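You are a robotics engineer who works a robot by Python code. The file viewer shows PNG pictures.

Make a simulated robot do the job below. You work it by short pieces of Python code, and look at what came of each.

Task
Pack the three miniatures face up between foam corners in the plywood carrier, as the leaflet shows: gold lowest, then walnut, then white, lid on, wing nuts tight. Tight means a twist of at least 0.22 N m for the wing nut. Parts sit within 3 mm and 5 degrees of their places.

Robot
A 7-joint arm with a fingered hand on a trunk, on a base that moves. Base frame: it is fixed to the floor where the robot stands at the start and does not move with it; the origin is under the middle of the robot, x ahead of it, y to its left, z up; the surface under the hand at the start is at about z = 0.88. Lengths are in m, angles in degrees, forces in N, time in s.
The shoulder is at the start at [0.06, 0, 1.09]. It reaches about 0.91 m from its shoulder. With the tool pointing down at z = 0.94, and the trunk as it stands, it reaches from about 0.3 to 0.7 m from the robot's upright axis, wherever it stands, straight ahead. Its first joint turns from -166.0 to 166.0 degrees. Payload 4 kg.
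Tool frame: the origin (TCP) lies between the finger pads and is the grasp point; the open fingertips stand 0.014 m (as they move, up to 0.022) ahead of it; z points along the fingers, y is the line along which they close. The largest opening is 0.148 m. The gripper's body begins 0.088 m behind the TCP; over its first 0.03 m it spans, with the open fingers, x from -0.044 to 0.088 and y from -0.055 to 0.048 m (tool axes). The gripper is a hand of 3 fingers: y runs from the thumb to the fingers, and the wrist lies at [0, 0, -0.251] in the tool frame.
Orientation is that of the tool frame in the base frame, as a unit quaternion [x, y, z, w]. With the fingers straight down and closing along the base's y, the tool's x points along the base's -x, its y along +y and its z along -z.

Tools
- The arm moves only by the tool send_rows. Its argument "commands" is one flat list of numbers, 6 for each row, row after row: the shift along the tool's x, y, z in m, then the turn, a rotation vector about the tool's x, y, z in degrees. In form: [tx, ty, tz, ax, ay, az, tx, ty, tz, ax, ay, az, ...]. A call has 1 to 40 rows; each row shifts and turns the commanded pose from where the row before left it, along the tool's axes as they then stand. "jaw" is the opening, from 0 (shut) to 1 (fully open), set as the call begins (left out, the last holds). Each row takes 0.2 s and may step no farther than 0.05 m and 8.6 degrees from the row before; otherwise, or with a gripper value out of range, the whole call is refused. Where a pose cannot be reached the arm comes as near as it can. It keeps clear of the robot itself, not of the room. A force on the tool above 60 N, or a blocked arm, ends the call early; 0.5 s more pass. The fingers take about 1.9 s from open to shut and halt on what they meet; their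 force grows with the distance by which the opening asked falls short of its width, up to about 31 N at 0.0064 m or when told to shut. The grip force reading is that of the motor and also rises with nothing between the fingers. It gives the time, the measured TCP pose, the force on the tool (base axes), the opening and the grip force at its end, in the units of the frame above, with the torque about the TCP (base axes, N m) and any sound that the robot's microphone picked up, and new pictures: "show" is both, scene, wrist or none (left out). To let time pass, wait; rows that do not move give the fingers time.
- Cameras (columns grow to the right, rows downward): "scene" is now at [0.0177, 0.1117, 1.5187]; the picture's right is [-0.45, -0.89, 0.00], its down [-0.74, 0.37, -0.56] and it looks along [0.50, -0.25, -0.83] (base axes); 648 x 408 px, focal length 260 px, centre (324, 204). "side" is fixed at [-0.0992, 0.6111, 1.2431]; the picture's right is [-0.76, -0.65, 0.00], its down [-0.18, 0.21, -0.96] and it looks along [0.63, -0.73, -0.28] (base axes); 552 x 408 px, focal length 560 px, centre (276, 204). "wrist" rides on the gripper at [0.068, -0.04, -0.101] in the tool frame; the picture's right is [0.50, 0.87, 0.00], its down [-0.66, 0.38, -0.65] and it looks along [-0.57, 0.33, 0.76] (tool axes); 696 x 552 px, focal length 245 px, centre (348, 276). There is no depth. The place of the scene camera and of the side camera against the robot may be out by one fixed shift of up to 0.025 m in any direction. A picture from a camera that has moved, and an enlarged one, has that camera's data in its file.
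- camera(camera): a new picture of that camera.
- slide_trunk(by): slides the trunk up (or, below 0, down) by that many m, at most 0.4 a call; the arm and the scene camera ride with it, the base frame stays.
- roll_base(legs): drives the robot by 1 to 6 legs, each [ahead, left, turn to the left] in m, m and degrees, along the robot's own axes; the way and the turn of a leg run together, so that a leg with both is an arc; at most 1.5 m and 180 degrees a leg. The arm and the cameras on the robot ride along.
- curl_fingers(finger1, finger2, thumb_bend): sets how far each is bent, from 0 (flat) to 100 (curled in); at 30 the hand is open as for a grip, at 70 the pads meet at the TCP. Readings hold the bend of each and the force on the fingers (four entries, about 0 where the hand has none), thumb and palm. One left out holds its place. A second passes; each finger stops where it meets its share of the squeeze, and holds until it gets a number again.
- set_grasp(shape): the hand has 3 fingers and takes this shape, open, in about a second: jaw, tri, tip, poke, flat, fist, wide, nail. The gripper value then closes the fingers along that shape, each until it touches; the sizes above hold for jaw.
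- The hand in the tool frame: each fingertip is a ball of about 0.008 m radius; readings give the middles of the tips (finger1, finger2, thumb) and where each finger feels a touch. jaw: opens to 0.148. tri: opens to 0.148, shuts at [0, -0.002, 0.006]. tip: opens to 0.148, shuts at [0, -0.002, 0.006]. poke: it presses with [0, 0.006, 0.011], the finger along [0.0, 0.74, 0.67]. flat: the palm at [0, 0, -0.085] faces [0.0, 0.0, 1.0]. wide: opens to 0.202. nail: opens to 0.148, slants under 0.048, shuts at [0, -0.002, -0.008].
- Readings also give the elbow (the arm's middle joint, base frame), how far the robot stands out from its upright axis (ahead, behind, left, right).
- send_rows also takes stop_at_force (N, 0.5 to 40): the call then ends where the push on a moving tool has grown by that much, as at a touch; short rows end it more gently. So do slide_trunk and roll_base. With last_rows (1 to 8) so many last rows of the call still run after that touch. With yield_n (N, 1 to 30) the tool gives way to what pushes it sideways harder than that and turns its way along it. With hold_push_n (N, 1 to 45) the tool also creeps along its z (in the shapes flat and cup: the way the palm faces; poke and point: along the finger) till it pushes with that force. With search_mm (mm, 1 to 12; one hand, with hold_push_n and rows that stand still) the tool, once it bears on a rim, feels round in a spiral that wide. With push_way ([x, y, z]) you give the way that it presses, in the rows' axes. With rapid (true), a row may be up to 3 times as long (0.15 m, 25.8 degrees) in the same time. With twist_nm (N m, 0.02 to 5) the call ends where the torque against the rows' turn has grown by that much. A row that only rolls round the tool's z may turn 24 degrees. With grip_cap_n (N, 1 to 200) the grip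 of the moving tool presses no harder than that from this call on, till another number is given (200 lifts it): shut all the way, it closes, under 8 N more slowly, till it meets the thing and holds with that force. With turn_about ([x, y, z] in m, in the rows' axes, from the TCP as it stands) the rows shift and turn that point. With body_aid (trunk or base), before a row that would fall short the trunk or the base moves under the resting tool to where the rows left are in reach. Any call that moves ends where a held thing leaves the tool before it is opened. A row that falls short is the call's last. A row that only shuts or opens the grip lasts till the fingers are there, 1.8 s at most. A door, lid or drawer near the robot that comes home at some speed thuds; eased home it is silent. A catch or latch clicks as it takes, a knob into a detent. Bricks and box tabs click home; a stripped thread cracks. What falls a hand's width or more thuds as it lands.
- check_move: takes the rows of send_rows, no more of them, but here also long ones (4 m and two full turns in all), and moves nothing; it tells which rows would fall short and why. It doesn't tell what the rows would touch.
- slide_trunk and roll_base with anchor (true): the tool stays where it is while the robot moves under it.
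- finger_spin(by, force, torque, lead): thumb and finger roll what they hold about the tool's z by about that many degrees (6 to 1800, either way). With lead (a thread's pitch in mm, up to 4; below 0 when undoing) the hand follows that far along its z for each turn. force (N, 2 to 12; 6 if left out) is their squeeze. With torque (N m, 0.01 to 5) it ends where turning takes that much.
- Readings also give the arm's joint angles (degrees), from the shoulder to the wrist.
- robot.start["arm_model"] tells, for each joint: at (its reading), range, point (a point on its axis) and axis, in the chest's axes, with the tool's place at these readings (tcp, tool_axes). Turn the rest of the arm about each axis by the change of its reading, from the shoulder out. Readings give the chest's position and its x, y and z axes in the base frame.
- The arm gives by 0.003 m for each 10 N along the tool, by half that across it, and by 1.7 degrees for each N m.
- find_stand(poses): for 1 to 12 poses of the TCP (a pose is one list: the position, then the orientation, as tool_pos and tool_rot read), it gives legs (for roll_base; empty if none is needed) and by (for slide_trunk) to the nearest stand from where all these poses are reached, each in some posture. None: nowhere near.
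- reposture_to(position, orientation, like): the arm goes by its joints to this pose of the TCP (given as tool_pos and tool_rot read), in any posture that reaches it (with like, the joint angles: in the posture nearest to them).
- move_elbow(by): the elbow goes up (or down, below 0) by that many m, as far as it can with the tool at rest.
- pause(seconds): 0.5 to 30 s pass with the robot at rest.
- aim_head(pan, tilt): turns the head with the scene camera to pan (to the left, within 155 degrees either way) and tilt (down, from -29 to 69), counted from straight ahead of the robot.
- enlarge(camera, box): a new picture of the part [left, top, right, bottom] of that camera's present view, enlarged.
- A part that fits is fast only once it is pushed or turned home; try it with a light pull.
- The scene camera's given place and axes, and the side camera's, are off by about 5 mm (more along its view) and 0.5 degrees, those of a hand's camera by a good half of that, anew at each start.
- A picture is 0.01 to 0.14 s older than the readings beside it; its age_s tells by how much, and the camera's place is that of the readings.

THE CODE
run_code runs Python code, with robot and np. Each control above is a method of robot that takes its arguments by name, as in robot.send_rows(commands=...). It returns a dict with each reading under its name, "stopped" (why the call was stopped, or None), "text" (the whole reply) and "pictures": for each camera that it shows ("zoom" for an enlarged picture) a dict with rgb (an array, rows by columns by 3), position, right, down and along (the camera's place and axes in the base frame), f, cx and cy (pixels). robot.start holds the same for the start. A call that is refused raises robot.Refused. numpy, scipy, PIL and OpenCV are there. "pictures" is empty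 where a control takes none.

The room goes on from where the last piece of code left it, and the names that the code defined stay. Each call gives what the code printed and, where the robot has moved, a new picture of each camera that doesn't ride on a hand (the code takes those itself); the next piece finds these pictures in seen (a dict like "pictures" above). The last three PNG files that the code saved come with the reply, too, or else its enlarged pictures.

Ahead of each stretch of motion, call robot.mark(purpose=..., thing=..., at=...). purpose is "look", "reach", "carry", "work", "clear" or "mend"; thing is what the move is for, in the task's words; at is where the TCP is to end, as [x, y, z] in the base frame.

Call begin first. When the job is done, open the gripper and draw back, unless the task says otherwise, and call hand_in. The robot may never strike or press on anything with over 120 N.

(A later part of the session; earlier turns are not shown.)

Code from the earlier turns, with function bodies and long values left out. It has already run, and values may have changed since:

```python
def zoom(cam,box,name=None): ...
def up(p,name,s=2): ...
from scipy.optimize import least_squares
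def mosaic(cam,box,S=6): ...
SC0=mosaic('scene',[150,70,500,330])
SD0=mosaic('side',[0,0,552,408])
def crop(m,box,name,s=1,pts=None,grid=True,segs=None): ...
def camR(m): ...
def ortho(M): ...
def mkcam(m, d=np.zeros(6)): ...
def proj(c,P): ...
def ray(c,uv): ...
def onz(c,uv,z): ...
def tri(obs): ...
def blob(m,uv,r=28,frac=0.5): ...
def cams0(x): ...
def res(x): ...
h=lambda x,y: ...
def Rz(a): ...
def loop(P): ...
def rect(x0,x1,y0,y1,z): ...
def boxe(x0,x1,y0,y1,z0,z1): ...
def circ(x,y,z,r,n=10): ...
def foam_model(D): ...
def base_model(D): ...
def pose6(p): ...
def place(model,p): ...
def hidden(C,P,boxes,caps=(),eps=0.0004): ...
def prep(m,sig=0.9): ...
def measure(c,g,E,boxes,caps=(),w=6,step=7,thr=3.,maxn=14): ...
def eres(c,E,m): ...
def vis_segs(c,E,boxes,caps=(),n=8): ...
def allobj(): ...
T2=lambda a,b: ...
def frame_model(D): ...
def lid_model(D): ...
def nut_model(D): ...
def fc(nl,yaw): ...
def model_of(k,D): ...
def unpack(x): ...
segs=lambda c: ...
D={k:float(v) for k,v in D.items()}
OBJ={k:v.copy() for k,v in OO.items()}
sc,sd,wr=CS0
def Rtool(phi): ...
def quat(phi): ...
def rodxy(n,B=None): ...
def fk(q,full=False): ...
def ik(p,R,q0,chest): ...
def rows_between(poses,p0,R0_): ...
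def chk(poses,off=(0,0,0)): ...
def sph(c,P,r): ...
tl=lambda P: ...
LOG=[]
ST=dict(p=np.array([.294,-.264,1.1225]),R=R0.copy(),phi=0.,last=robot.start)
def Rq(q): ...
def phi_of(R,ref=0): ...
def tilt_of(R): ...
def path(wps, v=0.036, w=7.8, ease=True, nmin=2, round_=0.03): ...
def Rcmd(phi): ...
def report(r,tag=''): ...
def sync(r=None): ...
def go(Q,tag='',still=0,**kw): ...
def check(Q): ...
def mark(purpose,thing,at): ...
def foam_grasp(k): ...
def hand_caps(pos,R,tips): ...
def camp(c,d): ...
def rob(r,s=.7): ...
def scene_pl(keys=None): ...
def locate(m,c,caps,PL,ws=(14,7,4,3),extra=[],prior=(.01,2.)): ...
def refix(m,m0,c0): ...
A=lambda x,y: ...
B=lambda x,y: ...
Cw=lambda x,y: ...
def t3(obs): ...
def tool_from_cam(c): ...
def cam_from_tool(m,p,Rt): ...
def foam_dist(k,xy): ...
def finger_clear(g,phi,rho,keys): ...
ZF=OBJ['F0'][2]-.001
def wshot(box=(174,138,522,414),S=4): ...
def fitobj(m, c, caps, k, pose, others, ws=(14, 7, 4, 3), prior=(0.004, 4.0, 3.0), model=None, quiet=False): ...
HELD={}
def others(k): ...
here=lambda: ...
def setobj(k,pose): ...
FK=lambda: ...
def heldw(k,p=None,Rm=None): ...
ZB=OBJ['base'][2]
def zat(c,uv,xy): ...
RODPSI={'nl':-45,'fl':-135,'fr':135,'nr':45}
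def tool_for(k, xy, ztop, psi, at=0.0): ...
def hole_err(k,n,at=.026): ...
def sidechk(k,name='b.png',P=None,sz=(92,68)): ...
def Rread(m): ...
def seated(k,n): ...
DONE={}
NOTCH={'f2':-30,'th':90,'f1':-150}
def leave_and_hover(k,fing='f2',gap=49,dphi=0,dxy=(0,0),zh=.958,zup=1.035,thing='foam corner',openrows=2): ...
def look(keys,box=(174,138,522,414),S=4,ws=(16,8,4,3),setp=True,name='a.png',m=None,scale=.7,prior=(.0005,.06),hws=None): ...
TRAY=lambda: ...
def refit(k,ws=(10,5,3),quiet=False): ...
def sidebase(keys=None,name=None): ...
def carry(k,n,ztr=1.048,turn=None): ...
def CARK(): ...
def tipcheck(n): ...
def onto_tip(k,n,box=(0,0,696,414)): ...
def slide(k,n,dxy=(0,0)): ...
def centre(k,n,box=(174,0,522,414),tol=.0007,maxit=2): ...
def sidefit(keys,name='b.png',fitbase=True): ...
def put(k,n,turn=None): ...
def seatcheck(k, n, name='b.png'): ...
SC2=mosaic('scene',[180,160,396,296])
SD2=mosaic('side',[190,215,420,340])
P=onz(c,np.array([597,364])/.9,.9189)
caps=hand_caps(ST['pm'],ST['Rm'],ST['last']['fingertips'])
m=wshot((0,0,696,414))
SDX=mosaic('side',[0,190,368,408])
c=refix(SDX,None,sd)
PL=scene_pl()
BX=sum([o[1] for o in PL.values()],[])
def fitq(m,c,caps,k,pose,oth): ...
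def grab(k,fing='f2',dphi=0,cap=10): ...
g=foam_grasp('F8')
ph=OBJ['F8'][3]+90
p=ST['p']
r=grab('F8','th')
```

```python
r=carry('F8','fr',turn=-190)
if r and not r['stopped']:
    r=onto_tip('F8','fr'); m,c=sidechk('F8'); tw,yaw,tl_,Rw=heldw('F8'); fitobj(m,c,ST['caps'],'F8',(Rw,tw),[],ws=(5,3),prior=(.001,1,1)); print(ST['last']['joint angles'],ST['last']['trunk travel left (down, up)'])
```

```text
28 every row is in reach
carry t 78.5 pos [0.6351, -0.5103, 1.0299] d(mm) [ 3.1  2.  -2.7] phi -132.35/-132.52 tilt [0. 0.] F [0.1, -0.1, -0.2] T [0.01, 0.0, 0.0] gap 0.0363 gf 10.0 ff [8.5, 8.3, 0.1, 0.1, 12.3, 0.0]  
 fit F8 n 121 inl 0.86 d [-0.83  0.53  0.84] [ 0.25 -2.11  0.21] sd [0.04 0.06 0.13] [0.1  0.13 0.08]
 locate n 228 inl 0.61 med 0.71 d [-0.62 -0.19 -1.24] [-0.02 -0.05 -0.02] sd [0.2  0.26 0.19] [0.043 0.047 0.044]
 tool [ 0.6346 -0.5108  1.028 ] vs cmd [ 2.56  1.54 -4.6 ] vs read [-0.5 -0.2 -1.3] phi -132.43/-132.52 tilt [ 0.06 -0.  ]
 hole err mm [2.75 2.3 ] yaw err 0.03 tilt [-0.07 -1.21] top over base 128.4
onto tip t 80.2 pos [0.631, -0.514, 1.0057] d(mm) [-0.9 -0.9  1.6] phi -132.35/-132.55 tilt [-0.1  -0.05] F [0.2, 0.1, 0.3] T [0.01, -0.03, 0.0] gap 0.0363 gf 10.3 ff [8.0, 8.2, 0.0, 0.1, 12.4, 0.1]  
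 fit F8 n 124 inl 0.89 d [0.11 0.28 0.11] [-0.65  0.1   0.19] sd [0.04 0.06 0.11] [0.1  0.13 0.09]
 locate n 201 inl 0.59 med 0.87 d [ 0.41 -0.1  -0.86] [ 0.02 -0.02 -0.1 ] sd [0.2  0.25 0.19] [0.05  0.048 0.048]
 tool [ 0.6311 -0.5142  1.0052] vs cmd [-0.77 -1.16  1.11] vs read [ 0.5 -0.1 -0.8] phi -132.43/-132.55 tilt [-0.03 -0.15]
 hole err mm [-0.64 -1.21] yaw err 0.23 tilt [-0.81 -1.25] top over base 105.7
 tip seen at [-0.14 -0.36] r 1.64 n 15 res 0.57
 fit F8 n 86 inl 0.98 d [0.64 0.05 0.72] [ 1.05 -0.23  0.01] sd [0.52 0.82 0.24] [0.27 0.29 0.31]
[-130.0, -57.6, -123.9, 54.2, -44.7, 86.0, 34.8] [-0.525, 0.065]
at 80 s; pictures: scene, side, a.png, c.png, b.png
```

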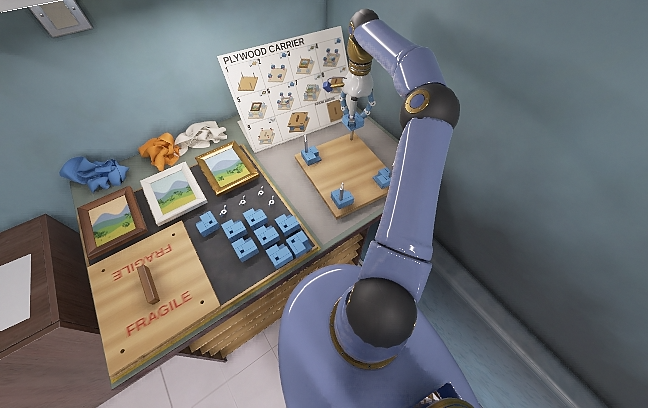

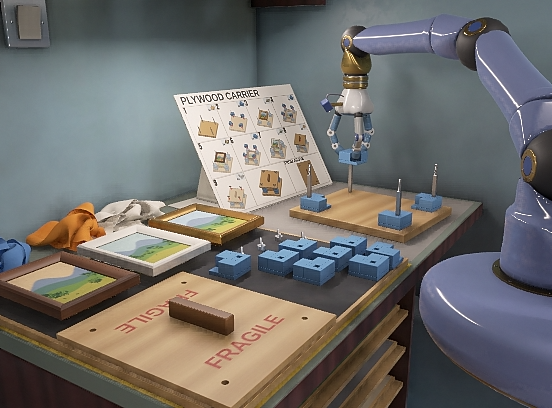

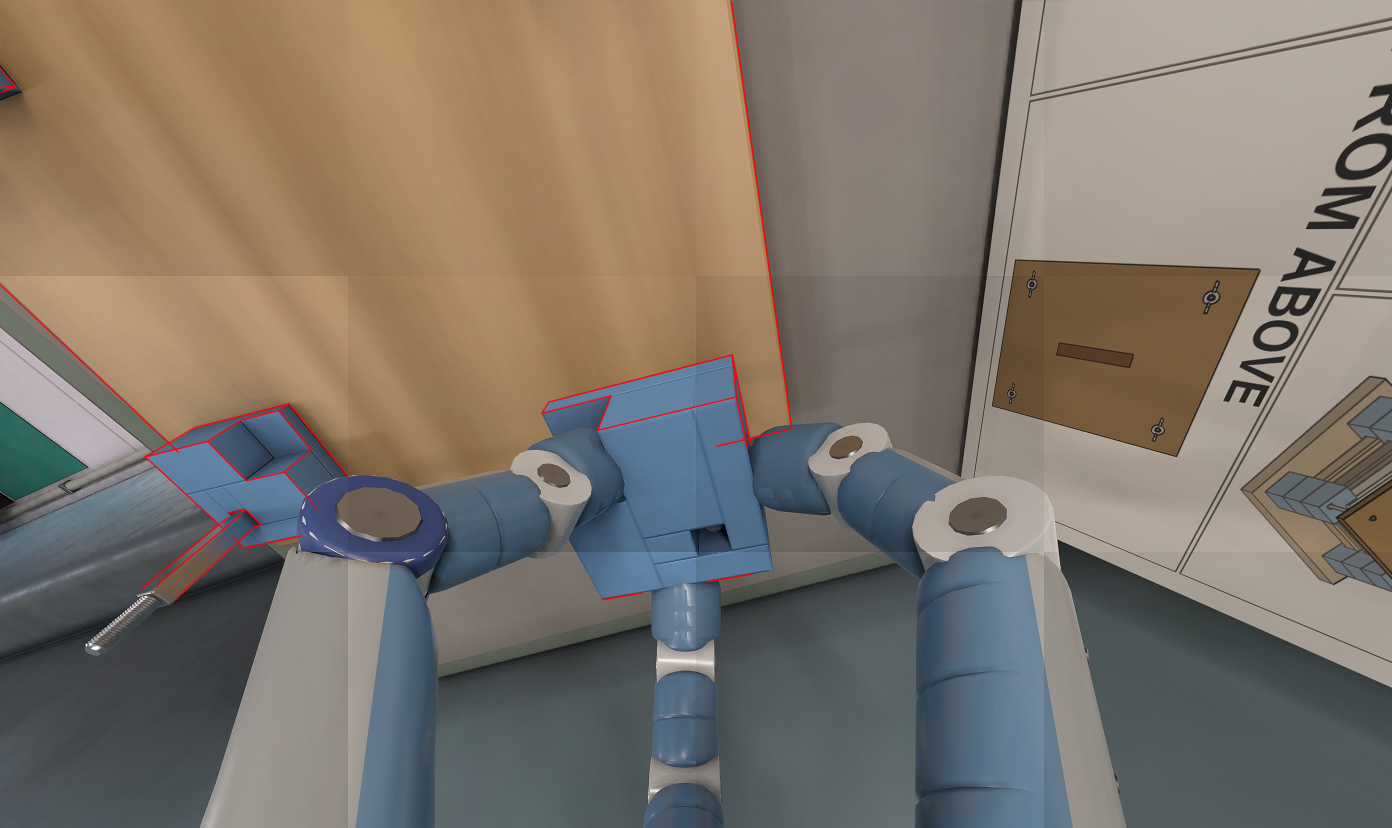

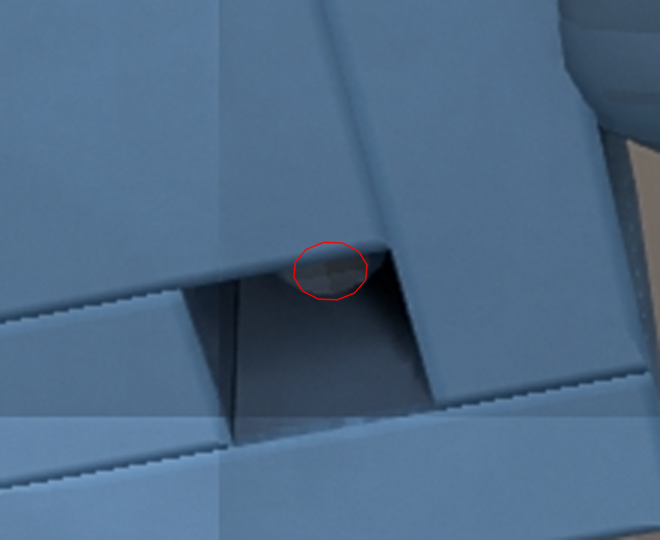

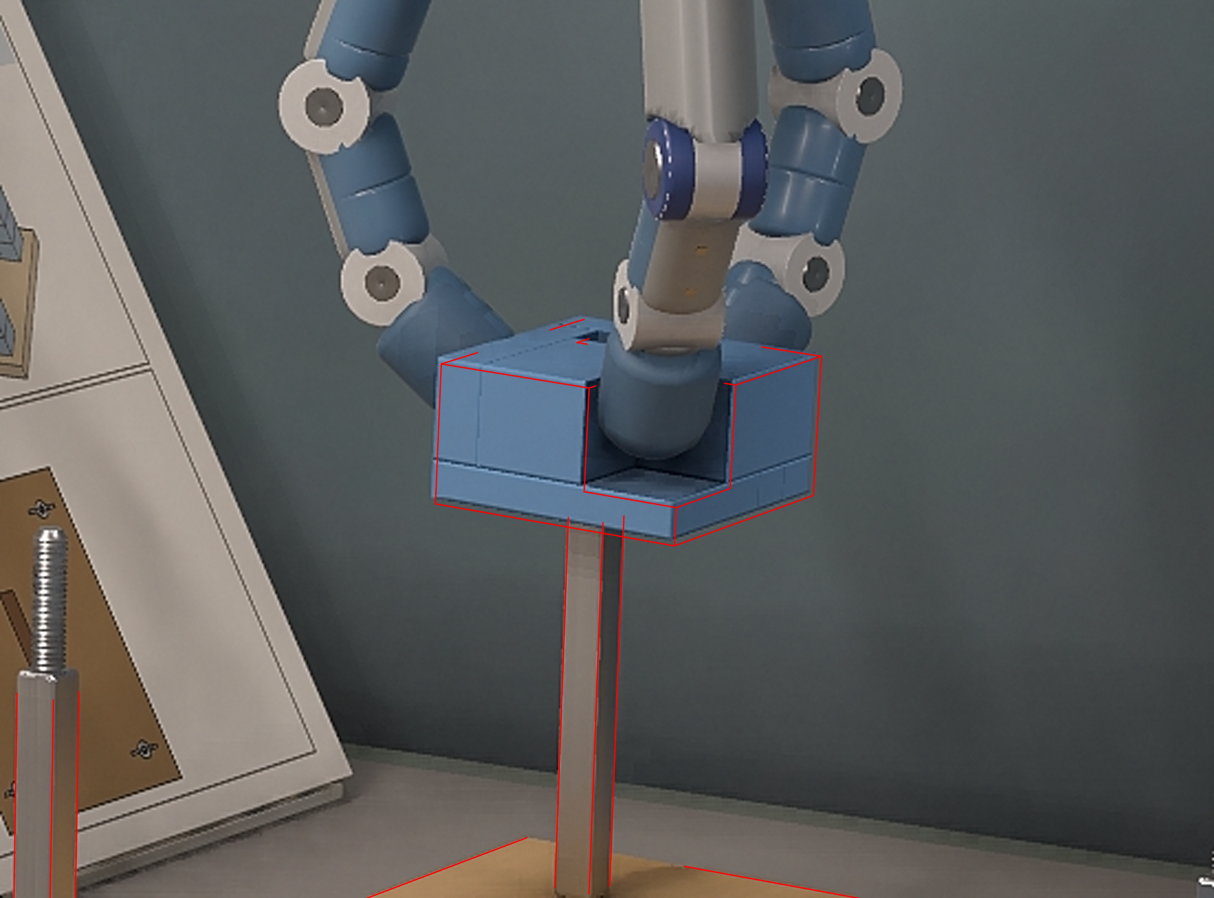

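```python
def sidefuse(k,wt=.6,name=None):
    m,c=sidechk(k,name); tw,yaw,tl_,Rw=heldw(k)
    R_,t_=fitobj(m,c,ST['caps'],k,(Rw,tw),others(k),ws=(5,3),prior=(.001,1,1))
    n,q=fitq(m,c,ST['caps'],k,(R_,t_),others(k))
    if n>40 and q>.75:
        d=((t_+R_@[0,0,-.013])-(tw+Rw@[0,0,-.013]))*wt; ST['pm']=ST['pm']+d; ST['p']=ST['p']+d
def centre(k,n,box=(0,138,696,414),tol=.0007,maxit=1):
    psi=OBJ['base'][3]+RODPSI[n]+YB
    for it in range(maxit):
        tw,yaw,tl_,Rw=heldw(k); e=(tw+Rw@[0,0,-.026])[:2]-rodxy(n)
        if np.abs(Rz(-OBJ['base'][3])[:2,:2]@e).max()<tol: return True
        top=max(ZB+.1035,tw[2]-.0015)
        T=tool_for(k,rodxy(n),top,psi,.026)
        go([T,T],'centre'); look(CARK()+TRAY(),box=box,name=None,ws=(8,4,3)); sidefuse(k); hole_err(k,n)
    return False
YB=0.
sidefuse('F8'); hole_err('F8','fr')
centre('F8','fr')
ok=slide('F8','fr'); print(ok)
if ok: seatcheck('F8','fr')
else: sidechk('F8')
```

```text
fit F8 n 86 inl 0.98 d [0.62 0.05 0.72] [ 1.06 -0.23 -0.01] sd [0.52 0.82 0.24] [0.27 0.29 0.31]
 hole err mm [-0.24 -1.04] yaw err 0.23 tilt [-0.81 -1.25] top over base 106.2
centre t 80.7 pos [0.6325, -0.5123, 1.0044] d(mm) [0.8 0.7 0.3] phi -132.35/-132.78 tilt [-0.1  -0.05] F [1.1, 0.1, -0.2] T [-0.02, -0.04, 0.0] gap 0.0363 gf 9.8 ff [8.1, 8.2, 0.0, 0.1, 12.4, 0.0]  
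 fit F8 n 124 inl 0.92 d [-0.    0.02  0.06] [-0.02 -0.02 -0.01] sd [0.04 0.05 0.1 ] [0.1  0.13 0.09]
 locate n 194 inl 0.61 med 0.86 d [-0.6  -0.39 -0.42] [ 0.05  0.04 -0.07] sd [0.24 0.25 0.25] [0.05  0.049 0.051]
 tool [ 0.6318 -0.5133  1.0042] vs cmd [ 0.08 -0.27  0.07] vs read [-0.7 -0.5 -0.3] phi -132.45/-132.78 tilt [-0.07 -0.15]
 fit F8 n 85 inl 0.96 d [ 0.44 -0.02  0.55] [ 1.12 -0.27  0.09] sd [0.52 0.82 0.24] [0.27 0.29 0.31]
 hole err mm [ 0.41 -0.12] yaw err 0.21 tilt [-0.88 -1.26] top over base 105.1
slide t 84.9 pos [0.633, -0.5127, 0.9268] d(mm) [1.3 0.3 1.2] phi -132.97/-132.99 tilt [-0.05  0.11] F [0.5, -0.6, 0.6] T [0.04, 0.01, -0.02] gap 0.0363 gf 10.2 ff [7.6, 7.8, 0.0, 0.0, 13.2, 0.1]  
 short of seat by 1.2 mm
True
 fit F8 n 109 inl 0.84 d [-0.26 -0.03 -0.31] [ 0.09 -0.2  -0.25] sd [0.06 0.07 0.14] [0.11 0.15 0.09]
 locate n 29 inl 0.48 med 1.39 d [-0.56 -0.41  0.29] [0.02 0.02 0.  ] sd [0.14 0.35 0.39] [0.056 0.057 0.059]
 tool [ 0.6324 -0.513   0.9272] vs cmd [ 0.67 -0.01  1.63] vs read [-0.6 -0.4  0.3] phi -132.84/-132.99 tilt [ 0.05 -0.01]
 hole err mm [0.42 0.03] yaw err -0.44 tilt [-0.68 -1.31] top over base 27.5
 fit F8 n 83 inl 0.83 d [ 0.27  0.13 -0.  ] [-0.01 -0.16  0.09] sd [0.52 0.81 0.28] [0.28 0.3  0.35]
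 side: yaw err -0.35 top 27.5
at 85 s; pictures: scene, side, b.png
```

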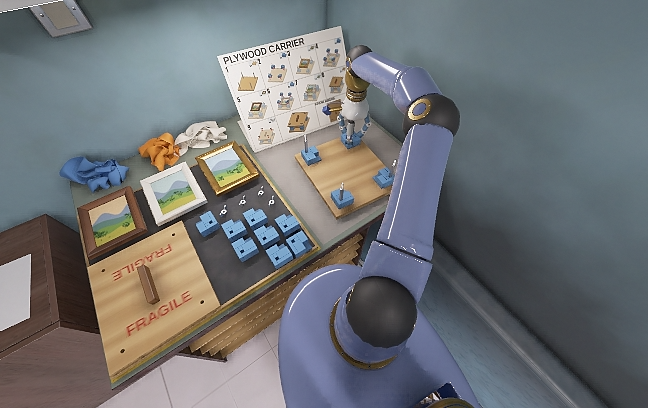

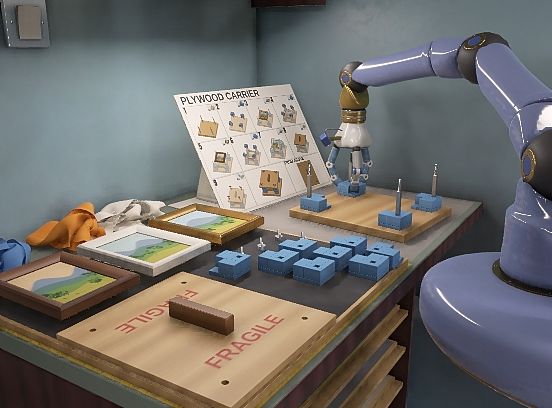

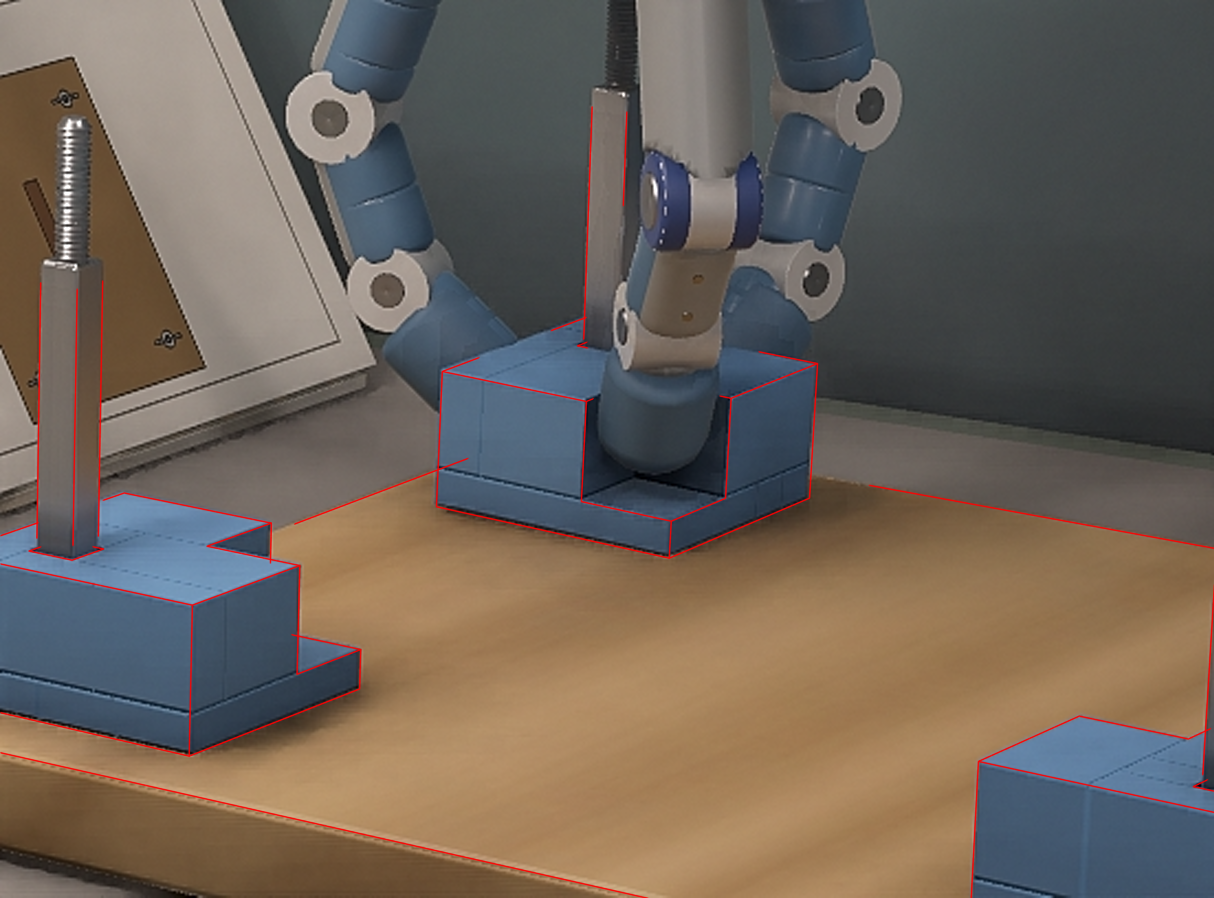

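```python
seated('F8','fr')
def release_up(thing='foam corner',gap=49,zup=1.03,span=148):
    p=ST['p'].copy(); mark('clear',thing,[p[0],p[1],zup])
    return go([here()]*2+list(path([[p[0],p[1],zup,ST['phi']]],v=.035)),'release',jaw=gap/span)
release_up()
def frame_grasp(k,off=.0075):
    o=OBJ[k]; return o[:2]-off*Rz(o[3])[:2,0], o[3]-90
g,ph=frame_grasp('gold')
mark('reach','gold miniature',[*g,.915])
r=robot.set_grasp(shape='wide'); report(r,'wide'); print(r['fingertips'],r['bend'])
Q=path([[.63,-.48,1.045,ST['phi']],[.635,-.22,1.04,-95],[*g,.99,ph],[*g,.96,ph]],round_=.06); print(len(Q),check(Q))
r=go(Q,'hover',jaw=174/202); print(r['fingertips'],r['bend'],r['joint angles'])
sidefit(['F8'])
look(['gold','white','walnut'],box=(0,0,696,552),scale=.55)
```

```text
release t 87.5 pos [0.6342, -0.5108, 1.033] d(mm) [2.5 2.2 3. ] phi -132.97/-132.99 tilt [-0.06 -0.15] F [-0.8, -0.1, 0.0] T [0.02, 0.0, 0.01] gap 0.0483 gf 0.1 ff [0.0, 0.0, 0.0, 0.0, 0.0, 0.0]  
wide t 88.4 pos [0.6339, -0.5109, 1.0327] d(mm) [2.2 2.1 2.7] phi -132.97/-132.99 tilt [-0.11 -0.05] F [0.4, -0.3, 0.6] T [-0.01, -0.03, -0.02] gap 0.167 gf 0.1 ff [0.1, 0.0, 0.0, 0.1, 0.0, 0.0]  
[[0.0926, 0.0536, -0.01], [-0.0943, 0.0546, -0.0106], [0.0, -0.1036, -0.0077]] [7.0, 6.0, 32.0]
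15 would fall short: row 14 (row 14: joint 1 at its end (1 is at the shoulder); short by 0.024 m and 1.0 degrees; another posture of the arm reaches the last pose; with body_aid the robot looks for a place from which the rows are in reach)
hover t 92.0 pos [0.6818, -0.1052, 0.9899] d(mm) [ -5.2 -11.6  29.9] phi -82.94/-81.95 tilt [0.32 0.02] F [0.6, 0.2, 0.3] T [-0.02, 0.01, -0.01] gap 0.1732 gf 0.0 ff [0.0, 0.0, 0.0, 0.0, 0.0, 0.1]  
[[0.0811, 0.0473, -0.0009], [-0.0815, 0.0468, -0.002], [0.0001, -0.0949, -0.0018]] [19.0, 19.0, 13.0] [-164.0, -72.0, -93.3, 56.7, -72.9, 96.9, 34.3]
 fit base n 152 inl 0.85 d [ 0.02 -0.24 -0.48] [-0.29  0.    0.04] sd [0.26 0.43 0.18] [0.06 0.07 0.03]
 fit F8 n 106 inl 0.98 d [0.28 0.09 0.34] [-0.18 -0.14 -0.6 ] sd [0.28 0.42 0.15] [0.17 0.19 0.32]
   F8 fr off [0.3 0.1] top 26.3 yaw -0.6
 locate n 73 inl 0.88 med 0.31 d [-0.24 -0.38  1.75] [ 0.05  0.02 -0.  ] sd [0.18 0.14 0.11] [0.045 0.041 0.038]
 tool [ 0.6811 -0.1057  0.9907] vs cmd [ -5.91 -12.09  30.72] vs read [-0.2 -0.5  1.8] phi -82.99/-81.95 tilt [ 0.24 -0.04]
at 92 s; pictures: scene, side, b.png, a.png
```

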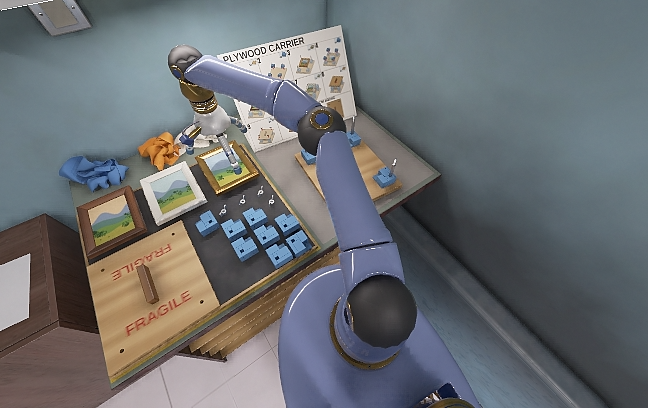

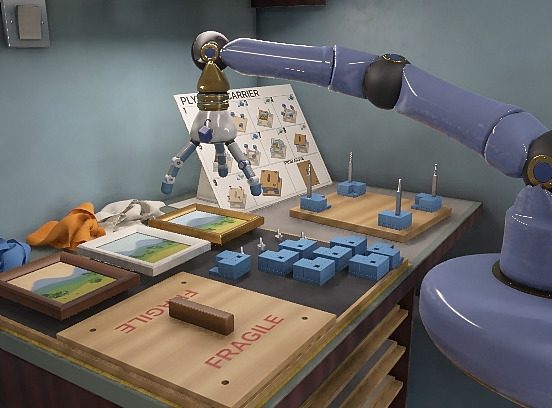

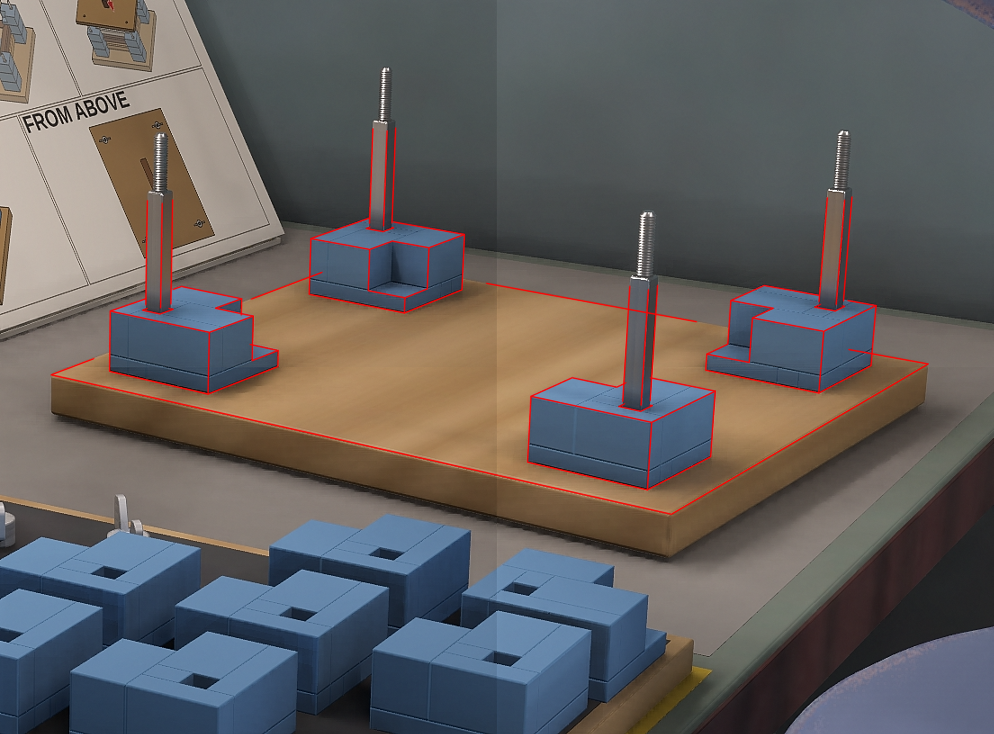

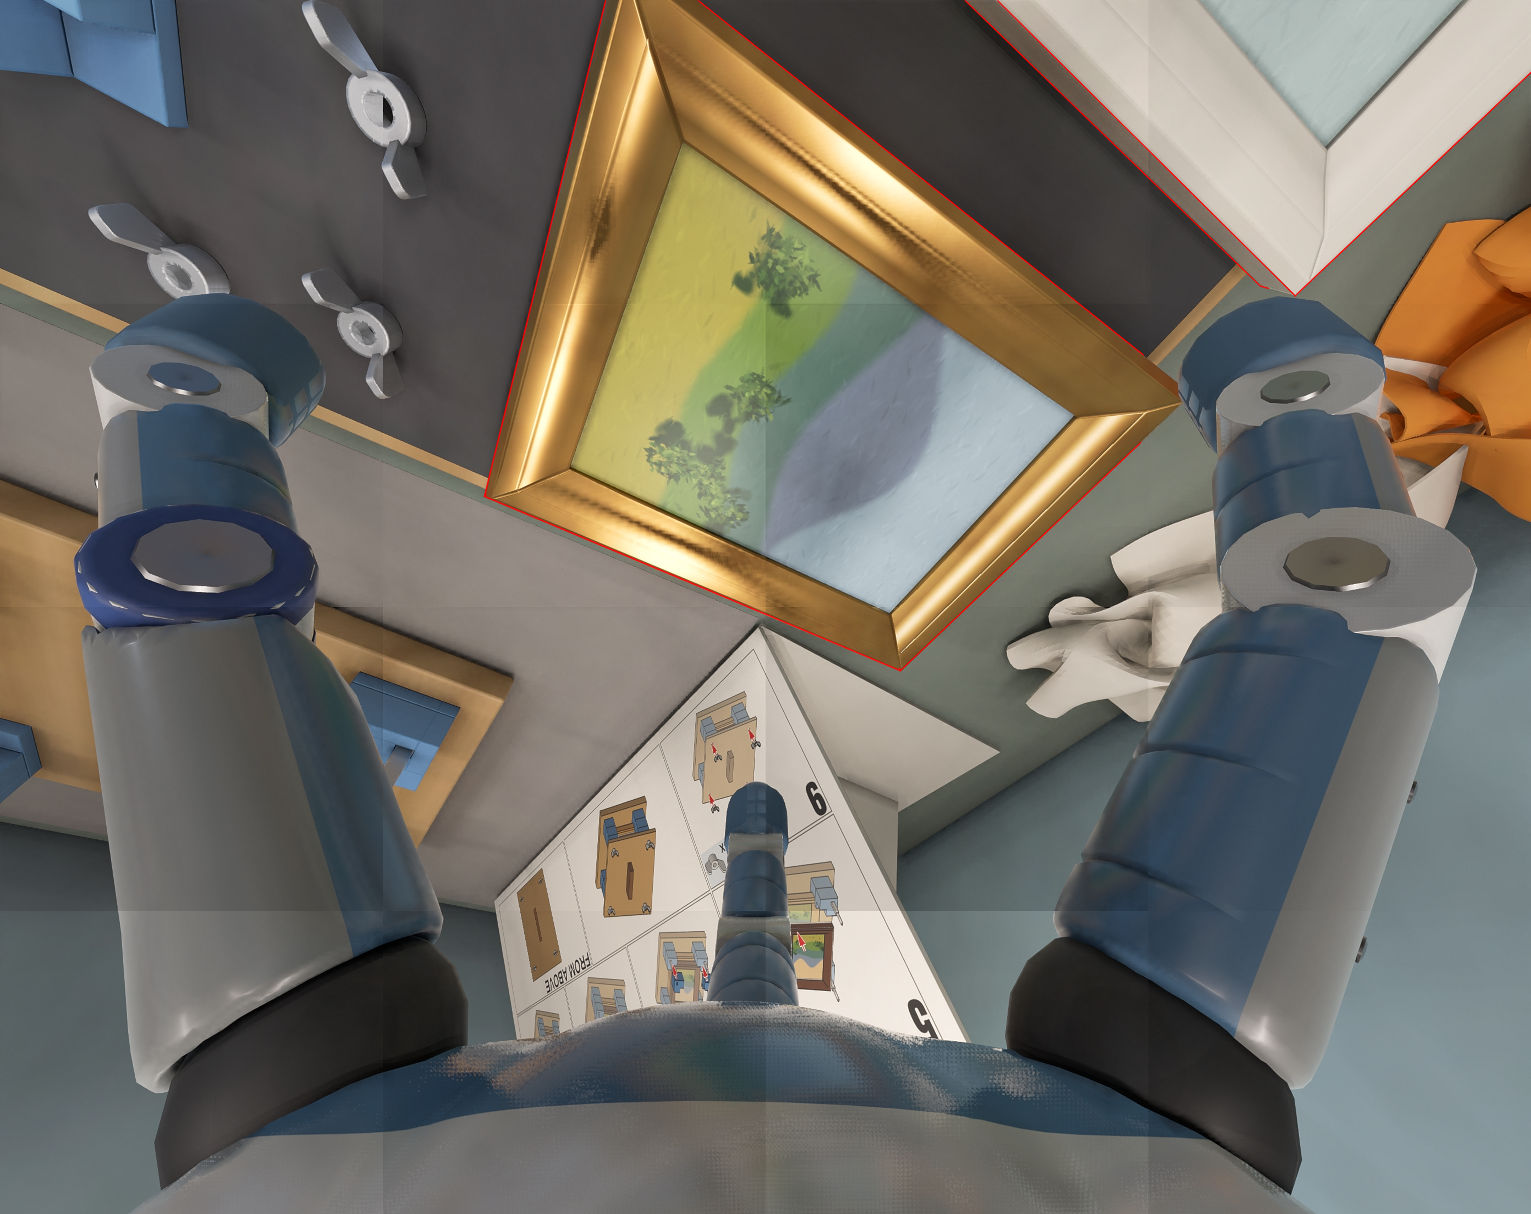

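```python
print(r['text'])
for t,p_,ph_,rr in LOG: print(t,rr['joint angles'],rr['elbow'])
ST['phi']=-82.99; ST['R']=Rcmd(ST['phi'])
print(robot.check_move(commands=[0,0,0,0,0,0])['text'])
for mid in ([.45,-.15,1.05],[.38,-.2,1.03],[.36,-.2,1.12],[.33,-.235,1.1]):
    Q=path([[*mid,-82],[.62,-.1,1.0,ph],[*g,.97,ph],[*g,.915,ph]],round_=.03); print(mid,check(Q))
```

```text
time_s: 92.0
tool_pos: [0.6818, -0.1052, 0.9899]
tool_rot: [0.662, 0.749, 0.002, -0.002]
ft_force: [0.6, 0.2, 0.3]
wrist_torque: [-0.02, 0.01, -0.01]
finger_gap: 0.1732
gripper_force: 0.0
shape: wide
bend: [19.0, 19.0, 13.0]
finger forces: [0.0, 0.0, 0.0, 0.0, 0.0, 0.1]
fingertips: [[0.0811, 0.0473, -0.0009], [-0.0815, 0.0468, -0.002], [0.0001, -0.0949, -0.0018]]
joint angles: [-164.0, -72.0, -93.3, 56.7, -72.9, 96.9, 34.3]
elbow: [0.4185, -0.2909, 1.1897]
out of reach, approached as far as the arm can: row 14 (row 14: joint 1 at its end (1 is at the shoulder); short by 0.02 m and 1.0 degrees)
joints allow a turn about the tool's z of: [130.0, -200.0]
trunk travel left (down, up): [-0.525, 0.065]
robot x, y, heading: [0.0401, -0.2377, 0.3]
stands out: [0.711, 0.318, 0.318, 0.319]
chest position: [0.0393, -0.2396, 1.0882]
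chest axes: [[1.0, -0.0006, -0.0002], [0.0006, 1.0, 0.0], [0.0002, 0.0, 1.0]]
head pan, tilt: [-26.7, 55.9]
hover [-38.4, -6.0, -37.1, 139.8, -4.9, 45.2, -18.0] [0.0694, -0.0214, 1.4285]
down [-37.8, 0.6, -38.5, 142.7, 1.0, 36.9, -24.4] [0.0986, 0.005, 1.428]
down2 [-36.8, 4.7, -38.1, 143.8, 5.7, 32.7, -29.0] [0.1177, 0.0156, 1.4235]
close [-36.8, 4.7, -38.1, 143.8, 5.7, 32.7, -29.0] [0.1211, 0.013, 1.421]
lift [-39.3, -7.5, -41.7, 125.9, -5.6, 59.7, -16.7] [0.0598, -0.0276, 1.4273]
roll [-39.2, -7.4, -41.7, 126.0, -5.6, 59.7, -16.7] [0.1025, -0.2687, 1.4255]
over nl [-30.7, 3.0, -51.9, 120.5, 3.0, 57.6, -41.1] [0.1495, -0.243, 1.4255]
onto tip [-28.8, 6.6, -51.6, 123.3, 6.6, 52.8, -44.0] [0.1677, -0.2339, 1.4241]
slide down [-21.5, 18.6, -46.9, 128.5, 21.3, 40.6, -57.7] [0.2318, -0.2151, 1.3985]
release [-30.1, 4.0, -52.3, 121.3, 3.9, 56.2, -41.6] [0.1545, -0.2416, 1.4222]
hover [-59.5, 15.7, -21.7, 118.8, 7.9, 46.7, 10.0] [0.1748, -0.1396, 1.4052]
down [-57.6, 20.3, -19.9, 121.3, 10.7, 39.8, 7.6] [0.1891, -0.1193, 1.3923]
close [-57.7, 20.3, -19.9, 121.3, 10.7, 39.8, 7.6] [0.1891, -0.1193, 1.3923]
carry [-15.1, 41.5, -46.1, 73.6, 29.6, 76.9, 42.3] [0.3405, -0.2038, 1.3256]
onto tip [-14.8, 42.8, -45.1, 76.6, 30.5, 73.0, 41.5] [0.3451, -0.202, 1.3189]
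centre [-14.9, 43.0, -45.3, 76.4, 30.6, 73.0, 42.5] [0.3453, -0.2017, 1.3203]
slide [-14.0, 47.5, -41.7, 82.2, 33.6, 63.1, 40.2] [0.366, -0.1987, 1.3001]
release [-15.2, 41.9, -46.3, 74.3, 30.0, 76.1, 43.3] [0.3424, -0.2014, 1.3217]
hover [-57.5, 2.9, -21.0, 134.9, 1.7, 42.3, 8.1] [0.1374, -0.2029, 1.4266]
down [-56.1, 9.2, -19.9, 137.3, 5.9, 34.0, 4.5] [0.1567, -0.1732, 1.4175]
close [-56.1, 9.2, -19.9, 137.3, 5.9, 34.0, 4.5] [0.1567, -0.1732, 1.4175]
carry [-87.4, -33.6, -109.1, 101.6, -33.6, 70.0, -120.6] [0.1247, -0.4357, 1.3637]
onto tip [-88.6, -34.4, -112.1, 104.3, -34.7, 65.9, -118.4] [0.1331, -0.4398, 1.3589]
slide [-93.5, -40.6, -119.6, 109.4, -42.5, 56.4, -112.6] [0.1444, -0.4683, 1.3337]
release [-87.7, -33.2, -110.6, 102.3, -33.2, 68.6, -119.3] [0.1265, -0.4342, 1.3678]
hover [-164.0, -47.0, -105.8, 106.7, -50.0, 67.3, -66.9] [0.3526, -0.2766, 1.3135]
down [-164.0, -57.5, -102.7, 107.9, -61.3, 69.9, -60.0] [0.388, -0.283, 1.2669]
close [-164.0, -57.5, -102.8, 107.9, -61.3, 69.9, -60.0] [0.388, -0.283, 1.2669]
up [-162.8, -55.6, -100.1, 106.9, -58.7, 72.3, -61.3] [0.3818, -0.2886, 1.274]
hover [-157.8, -51.3, -92.1, 120.4, -56.2, 69.7, -59.9] [0.3607, -0.306, 1.2996]
down [-160.8, -53.2, -98.0, 122.1, -60.6, 65.3, -56.0] [0.3684, -0.2915, 1.289]
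close [-160.7, -53.2, -98.0, 122.1, -60.6, 65.3, -56.0] [0.3689, -0.294, 1.2895]
carry [-131.9, -57.0, -123.9, 50.0, -44.1, 89.5, 33.7] [0.3173, -0.4376, 1.2577]
onto tip [-130.0, -57.6, -123.9, 54.2, -44.7, 86.0, 34.8] [0.3111, -0.4479, 1.253]
centre [-130.1, -57.7, -123.9, 54.3, -44.7, 85.8, 34.9] [0.3151, -0.4446, 1.2541]
slide [-128.5, -62.4, -125.5, 61.3, -47.8, 76.7, 38.4] [0.3162, -0.4601, 1.2269]
release [-131.0, -57.1, -122.1, 50.5, -45.3, 89.9, 34.7] [0.3154, -0.4391, 1.2574]
wide [-131.0, -57.1, -122.1, 50.6, -45.4, 89.9, 34.7] [0.3154, -0.4391, 1.2574]
hover [-164.0, -72.0, -93.3, 56.7, -72.9, 96.9, 34.3] [0.4185, -0.2909, 1.1897]
every row is in reach
fingertips at the last pose, as now bent (base frame): [[0.717, -0.019, 0.993], [0.737, -0.182, 0.992], [0.586, -0.117, 0.992]]
[0.45, -0.15, 1.05] would fall short: row 15 (row 15: joint 1 at its end (1 is at the shoulder); short by 0.014 m and 0.0 degrees; another posture of the arm reaches the last pose; with body_aid the robot looks for a place from which the rows are in reach)
[0.38, -0.2, 1.03] would fall short: row 19 (row 19: joint 1 at its end (1 is at the shoulder); short by 0.007 m and 0.0 degrees; another posture of the arm reaches the last pose; with body_aid the robot looks for a place from which the rows are in reach)
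[0.36, -0.2, 1.12] would fall short: row 21 (row 21: joint 1 at its end (1 is at the shoulder); short by 0.012 m and 0.0 degrees; another posture of the arm reaches the last pose; with body_aid the robot looks for a place from which the rows are in reach)
[0.33, -0.235, 1.1] would fall short: row 23 (row 23: joint 1 at its end (1 is at the shoulder); short by 0.01 m and 0.0 degrees; another posture of the arm reaches the last pose; with body_aid the robot looks for a place from which the rows are in reach)
at 92 s; pictures: scene, side
```

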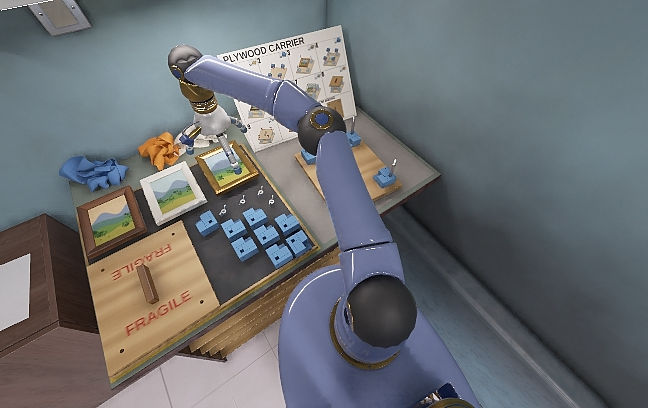

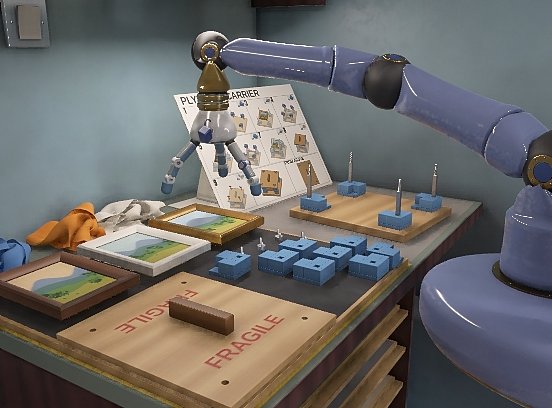

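```python
mark('reach','gold miniature',[*g,.915])
r=robot.roll_base(legs=[[0,-.010,15]],anchor=True); sync(r); ST['phi']=phi_of(Rq(r['tool_rot']),-82); ST['R']=Rcmd(ST['phi']); report(r,'turn'); print(r['text'])
Q=path([[*g,.965,ph],[*g,.912,ph]],round_=.01); print(check(Q))
```

```text
turn t 94.9 pos [0.6816, -0.1047, 0.9902] d(mm) [0. 0. 0.] phi -82.94/-82.94 tilt [ 0.34 -0.3 ] F [-0.4, 0.5, -0.3] T [-0.03, -0.01, 0.02] gap 0.1732 gf 0.1 ff [0.0, 0.0, 0.0, 0.0, 0.0, 0.0]  
time_s: 94.9
tool_pos: [0.6816, -0.1047, 0.9902]
tool_rot: [0.662, 0.749, 0.004, 0.0]
ft_force: [-0.4, 0.5, -0.3]
wrist_torque: [-0.03, -0.01, 0.02]
finger_gap: 0.1732
gripper_force: 0.1
shape: wide
bend: [19.0, 19.0, 13.0]
finger forces: [0.0, 0.0, 0.0, 0.0, 0.0, 0.0]
fingertips: [[0.0811, 0.0473, -0.0009], [-0.0815, 0.0468, -0.002], [0.0001, -0.0949, -0.0018]]
joint angles: [-148.1, -72.1, -93.0, 57.4, -73.1, 96.6, 34.2]
elbow: [0.4147, -0.2926, 1.1904]
trunk travel left (down, up): [-0.524, 0.066]
robot x, y, heading: [0.04, -0.2467, 15.3]
stands out: [0.726, 0.293, 0.307, 0.299]
chest position: [0.0411, -0.2481, 1.0895]
chest axes: [[0.9659, 0.2588, -0.0001], [-0.2588, 0.9659, -0.0001], [0.0001, 0.0002, 1.0]]
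head pan, tilt: [-26.7, 55.9]
every row is in reach
at 95 s; pictures: scene, side
```

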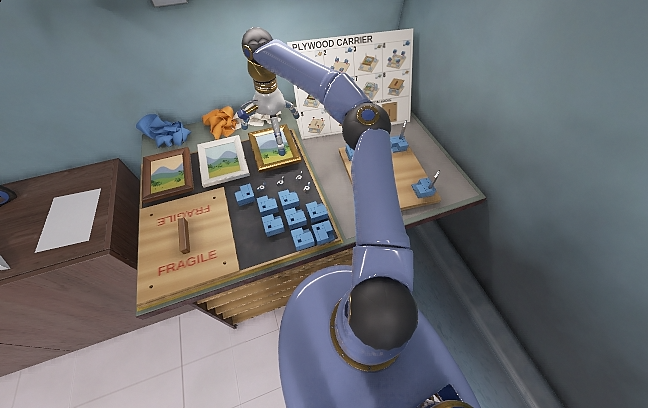

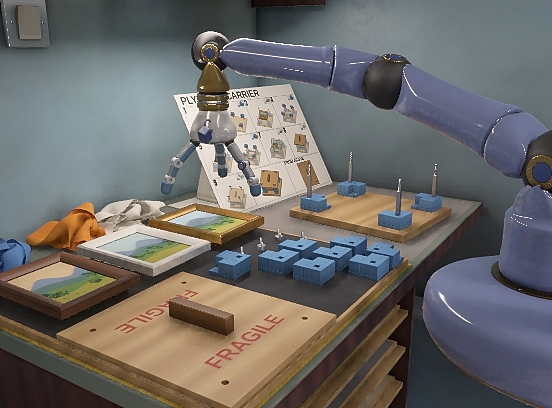

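```python
D.update(ix=.070,iy=.050,iz=.0088)
def frame_model(D):
    x,y,h=D['px'],D['py'],D['ph']; I=np.eye(3)
    E=rect(-x,x,-y,y,0)+[((a*x,b*y,0),(a*x,b*y,h)) for a in(-1,1) for b in(-1,1)]+rect(-x,x,-y,y,h)+rect(-D['ix'],D['ix'],-D['iy'],D['iy'],D['iz'])
    Bx=[(-x,x,-y,y,0,D['iz']-.0005)]
    for i0,i1,hh in((0,.011,h),(.003,.007,.0172)):
        Bx+=[(x-i1,x-i0,-y+i0,y-i0,0,hh),(-x+i0,-x+i1,-y+i0,y-i0,0,hh),(-x+i0,x-i0,y-i1,y-i0,0,hh),(-x+i0,x-i0,-y+i0,-y+i1,0,hh)]
    return np.array(E,float),[(np.array(b),I) for b in Bx]
look(['gold','white','base','F4'],box=(0,0,696,414),name=None)
m,c=ST['m'],ST['c']; SD3=mosaic('side',[150,130,334,266]); c3=refix(SD3,None,sd)
views=[(m,c,ST['caps']),(SD3,c3,ST['caps']),(SC0,sc,[]),(SD0,sd,[])]
x=np.r_[D['ix'],D['iy'],D['iz'],D['ph']]
def dd(x): return dict(D,ix=x[0],iy=x[1],iz=x[2],ph=x[3])
for w in (7,4,3):
    MS=[]
    for mm_,cc,cp in views:
        for k in ('gold','white','walnut'):
            E,Bx=place(frame_model(dd(x)),OBJ[k]); q=measure(cc,prep(mm_),E,Bx+others(k),cp,w=w)
            if q is not None: MS.append((cc,k,q))
    s=least_squares(lambda x:rob(np.concatenate([eres(cc,place(frame_model(dd(x)),OBJ[k])[0],q) for cc,k,q in MS])),x,x_scale=.001); x=s.x
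print(x*1e3); D.update(ix=float(x[0]),iy=float(x[1]),iz=float(x[2]))
refit('gold',ws=(6,4,3)); print(OBJ['gold'])
def capsule(c,p,R,tip,a,dr=.0035,dz=-.003,r=.011,L=.016):
    t=np.array(tip); u=np.r_[t[:2]/np.linalg.norm(t[:2]),0]; C0=t+u*dr+[0,0,dz]; ax=-u*np.sin(np.radians(a))+np.array([0,0,-np.cos(np.radians(a))])
    return sph(c,p+R@C0,r)+sph(c,p+R@(C0+ax*L),r)
crop(SD3,[0,60,760,480],'a.png',2,segs=sum([capsule(c3,ST['pm'],ST['Rm'],t,22) for t in ST['last']['fingertips']],[]))
```

```text
locate n 181 inl 0.59 med 0.87 d [ 0.19 -0.5   0.6 ] [-0.03 -0.03 -0.2 ] sd [0.17 0.11 0.12] [0.046 0.029 0.023]
 tool [ 0.6817 -0.1054  0.9899] vs cmd [ 0.07 -0.74 -0.31] vs read [ 0.2 -0.4  0.5] phi -83.13/-82.94 tilt [ 0.58 -0.31]
[67.8213 47.9052  9.1728 13.418 ]
 fit gold n 112 inl 0.79 d [-0.1  -0.   -0.61] [ 0.11 -0.05 -0.09] sd [0.04 0.03 0.09] [0.08 0.09 0.03]
[ 0.6943 -0.0926  0.9108  7.9588]
at 95 s; pictures: a.png
```

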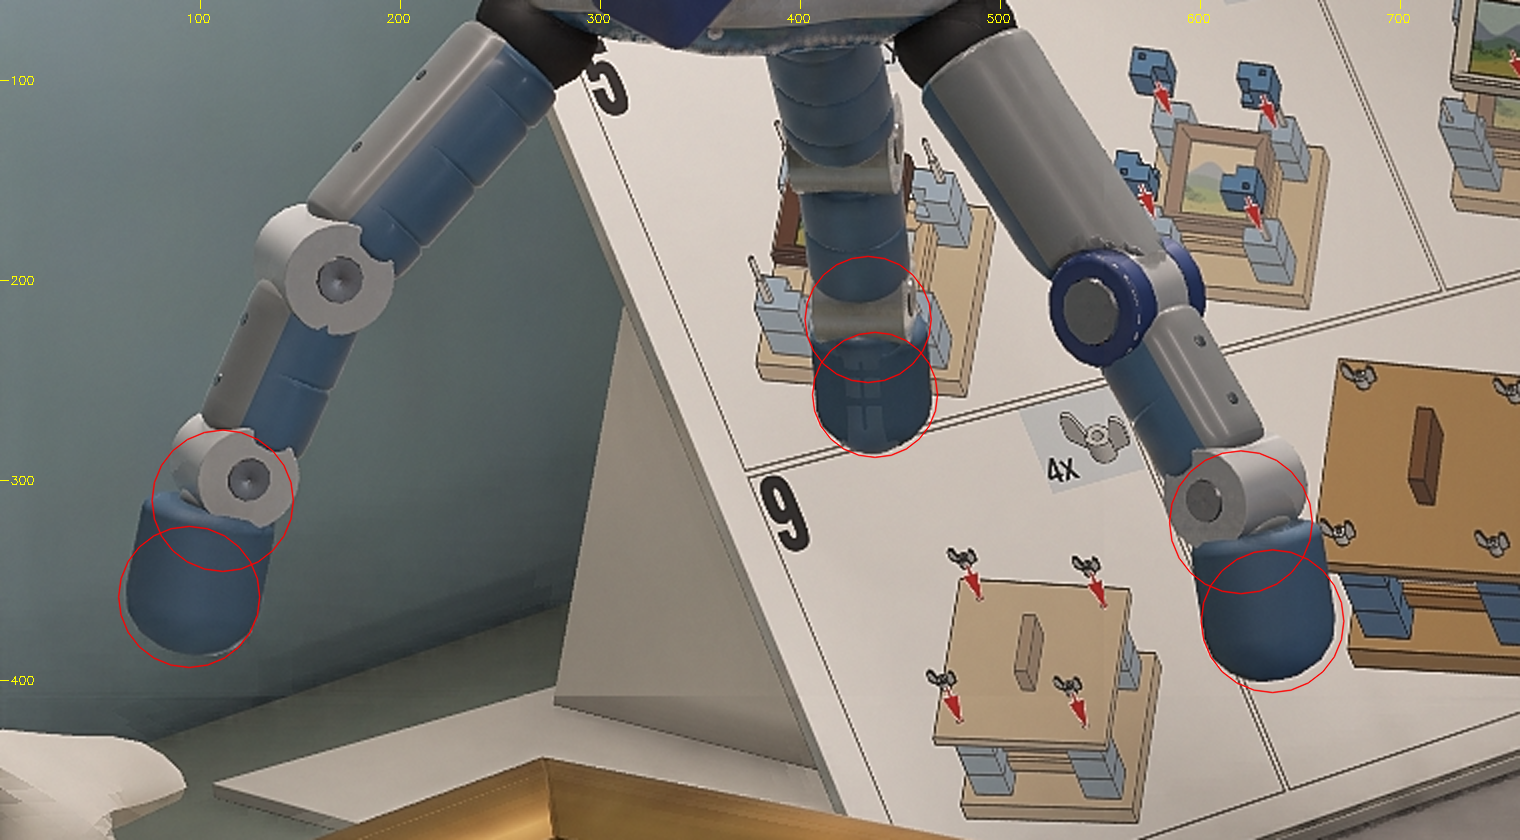

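```python
def adopt_R():
    # take the measured attitude as the commanded one, so that the next rows level the tool
    Rr=Rq(ST['last']['tool_rot']); ST['R']=ortho(Rr+ST['Rm']); ST['phi']=phi_of(ST['R'],ST['phi'])
adopt_R()
g,ph=frame_grasp('gold'); ZG=.914
Q=path([[*g,.968,ph],[*g,.946,ph]],v=.02,round_=.012); print(check(Q))
r=go(Q,'over frame',jaw=177/202); print(r['fingertips'],r['joint angles'])
look(['gold','white','base','F4'],box=(0,0,696,414),scale=.55); refit('gold',ws=(6,4,3))
```

```text
every row is in reach
over frame t 96.3 pos [0.6856, -0.0952, 0.9451] d(mm) [-1.3 -1.6 -0.9] phi -82.30/-82.04 tilt [-0.16 -0.01] F [-0.4, -1.0, -0.3] T [-0.01, -0.02, 0.01] gap 0.1763 gf 0.1 ff [0.0, 0.0, 0.0, 0.0, 0.0, 0.0]  
[[0.0835, 0.0479, -0.0028], [-0.0836, 0.0484, -0.003], [0.0004, -0.0963, -0.0035]] [-149.6, -74.4, -97.4, 58.2, -73.1, 92.1, 34.4]
 locate n 98 inl 0.80 med 0.44 d [-0.04  0.77  0.34] [-0.03  0.04 -0.07] sd [0.13 0.08 0.1 ] [0.046 0.033 0.029]
 tool [ 0.6854 -0.0943  0.9449] vs cmd [-1.49 -0.66 -1.1 ] vs read [-0.1  0.8  0.3] phi -82.36/-82.04 tilt [-0.06 -0.  ]
 fit gold n 97 inl 0.82 d [-0.01 -0.01 -0.01] [-0.03 -0.02  0.01] sd [0.04 0.03 0.07] [0.07 0.08 0.03]
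at 96 s; pictures: scene, side, a.png
```

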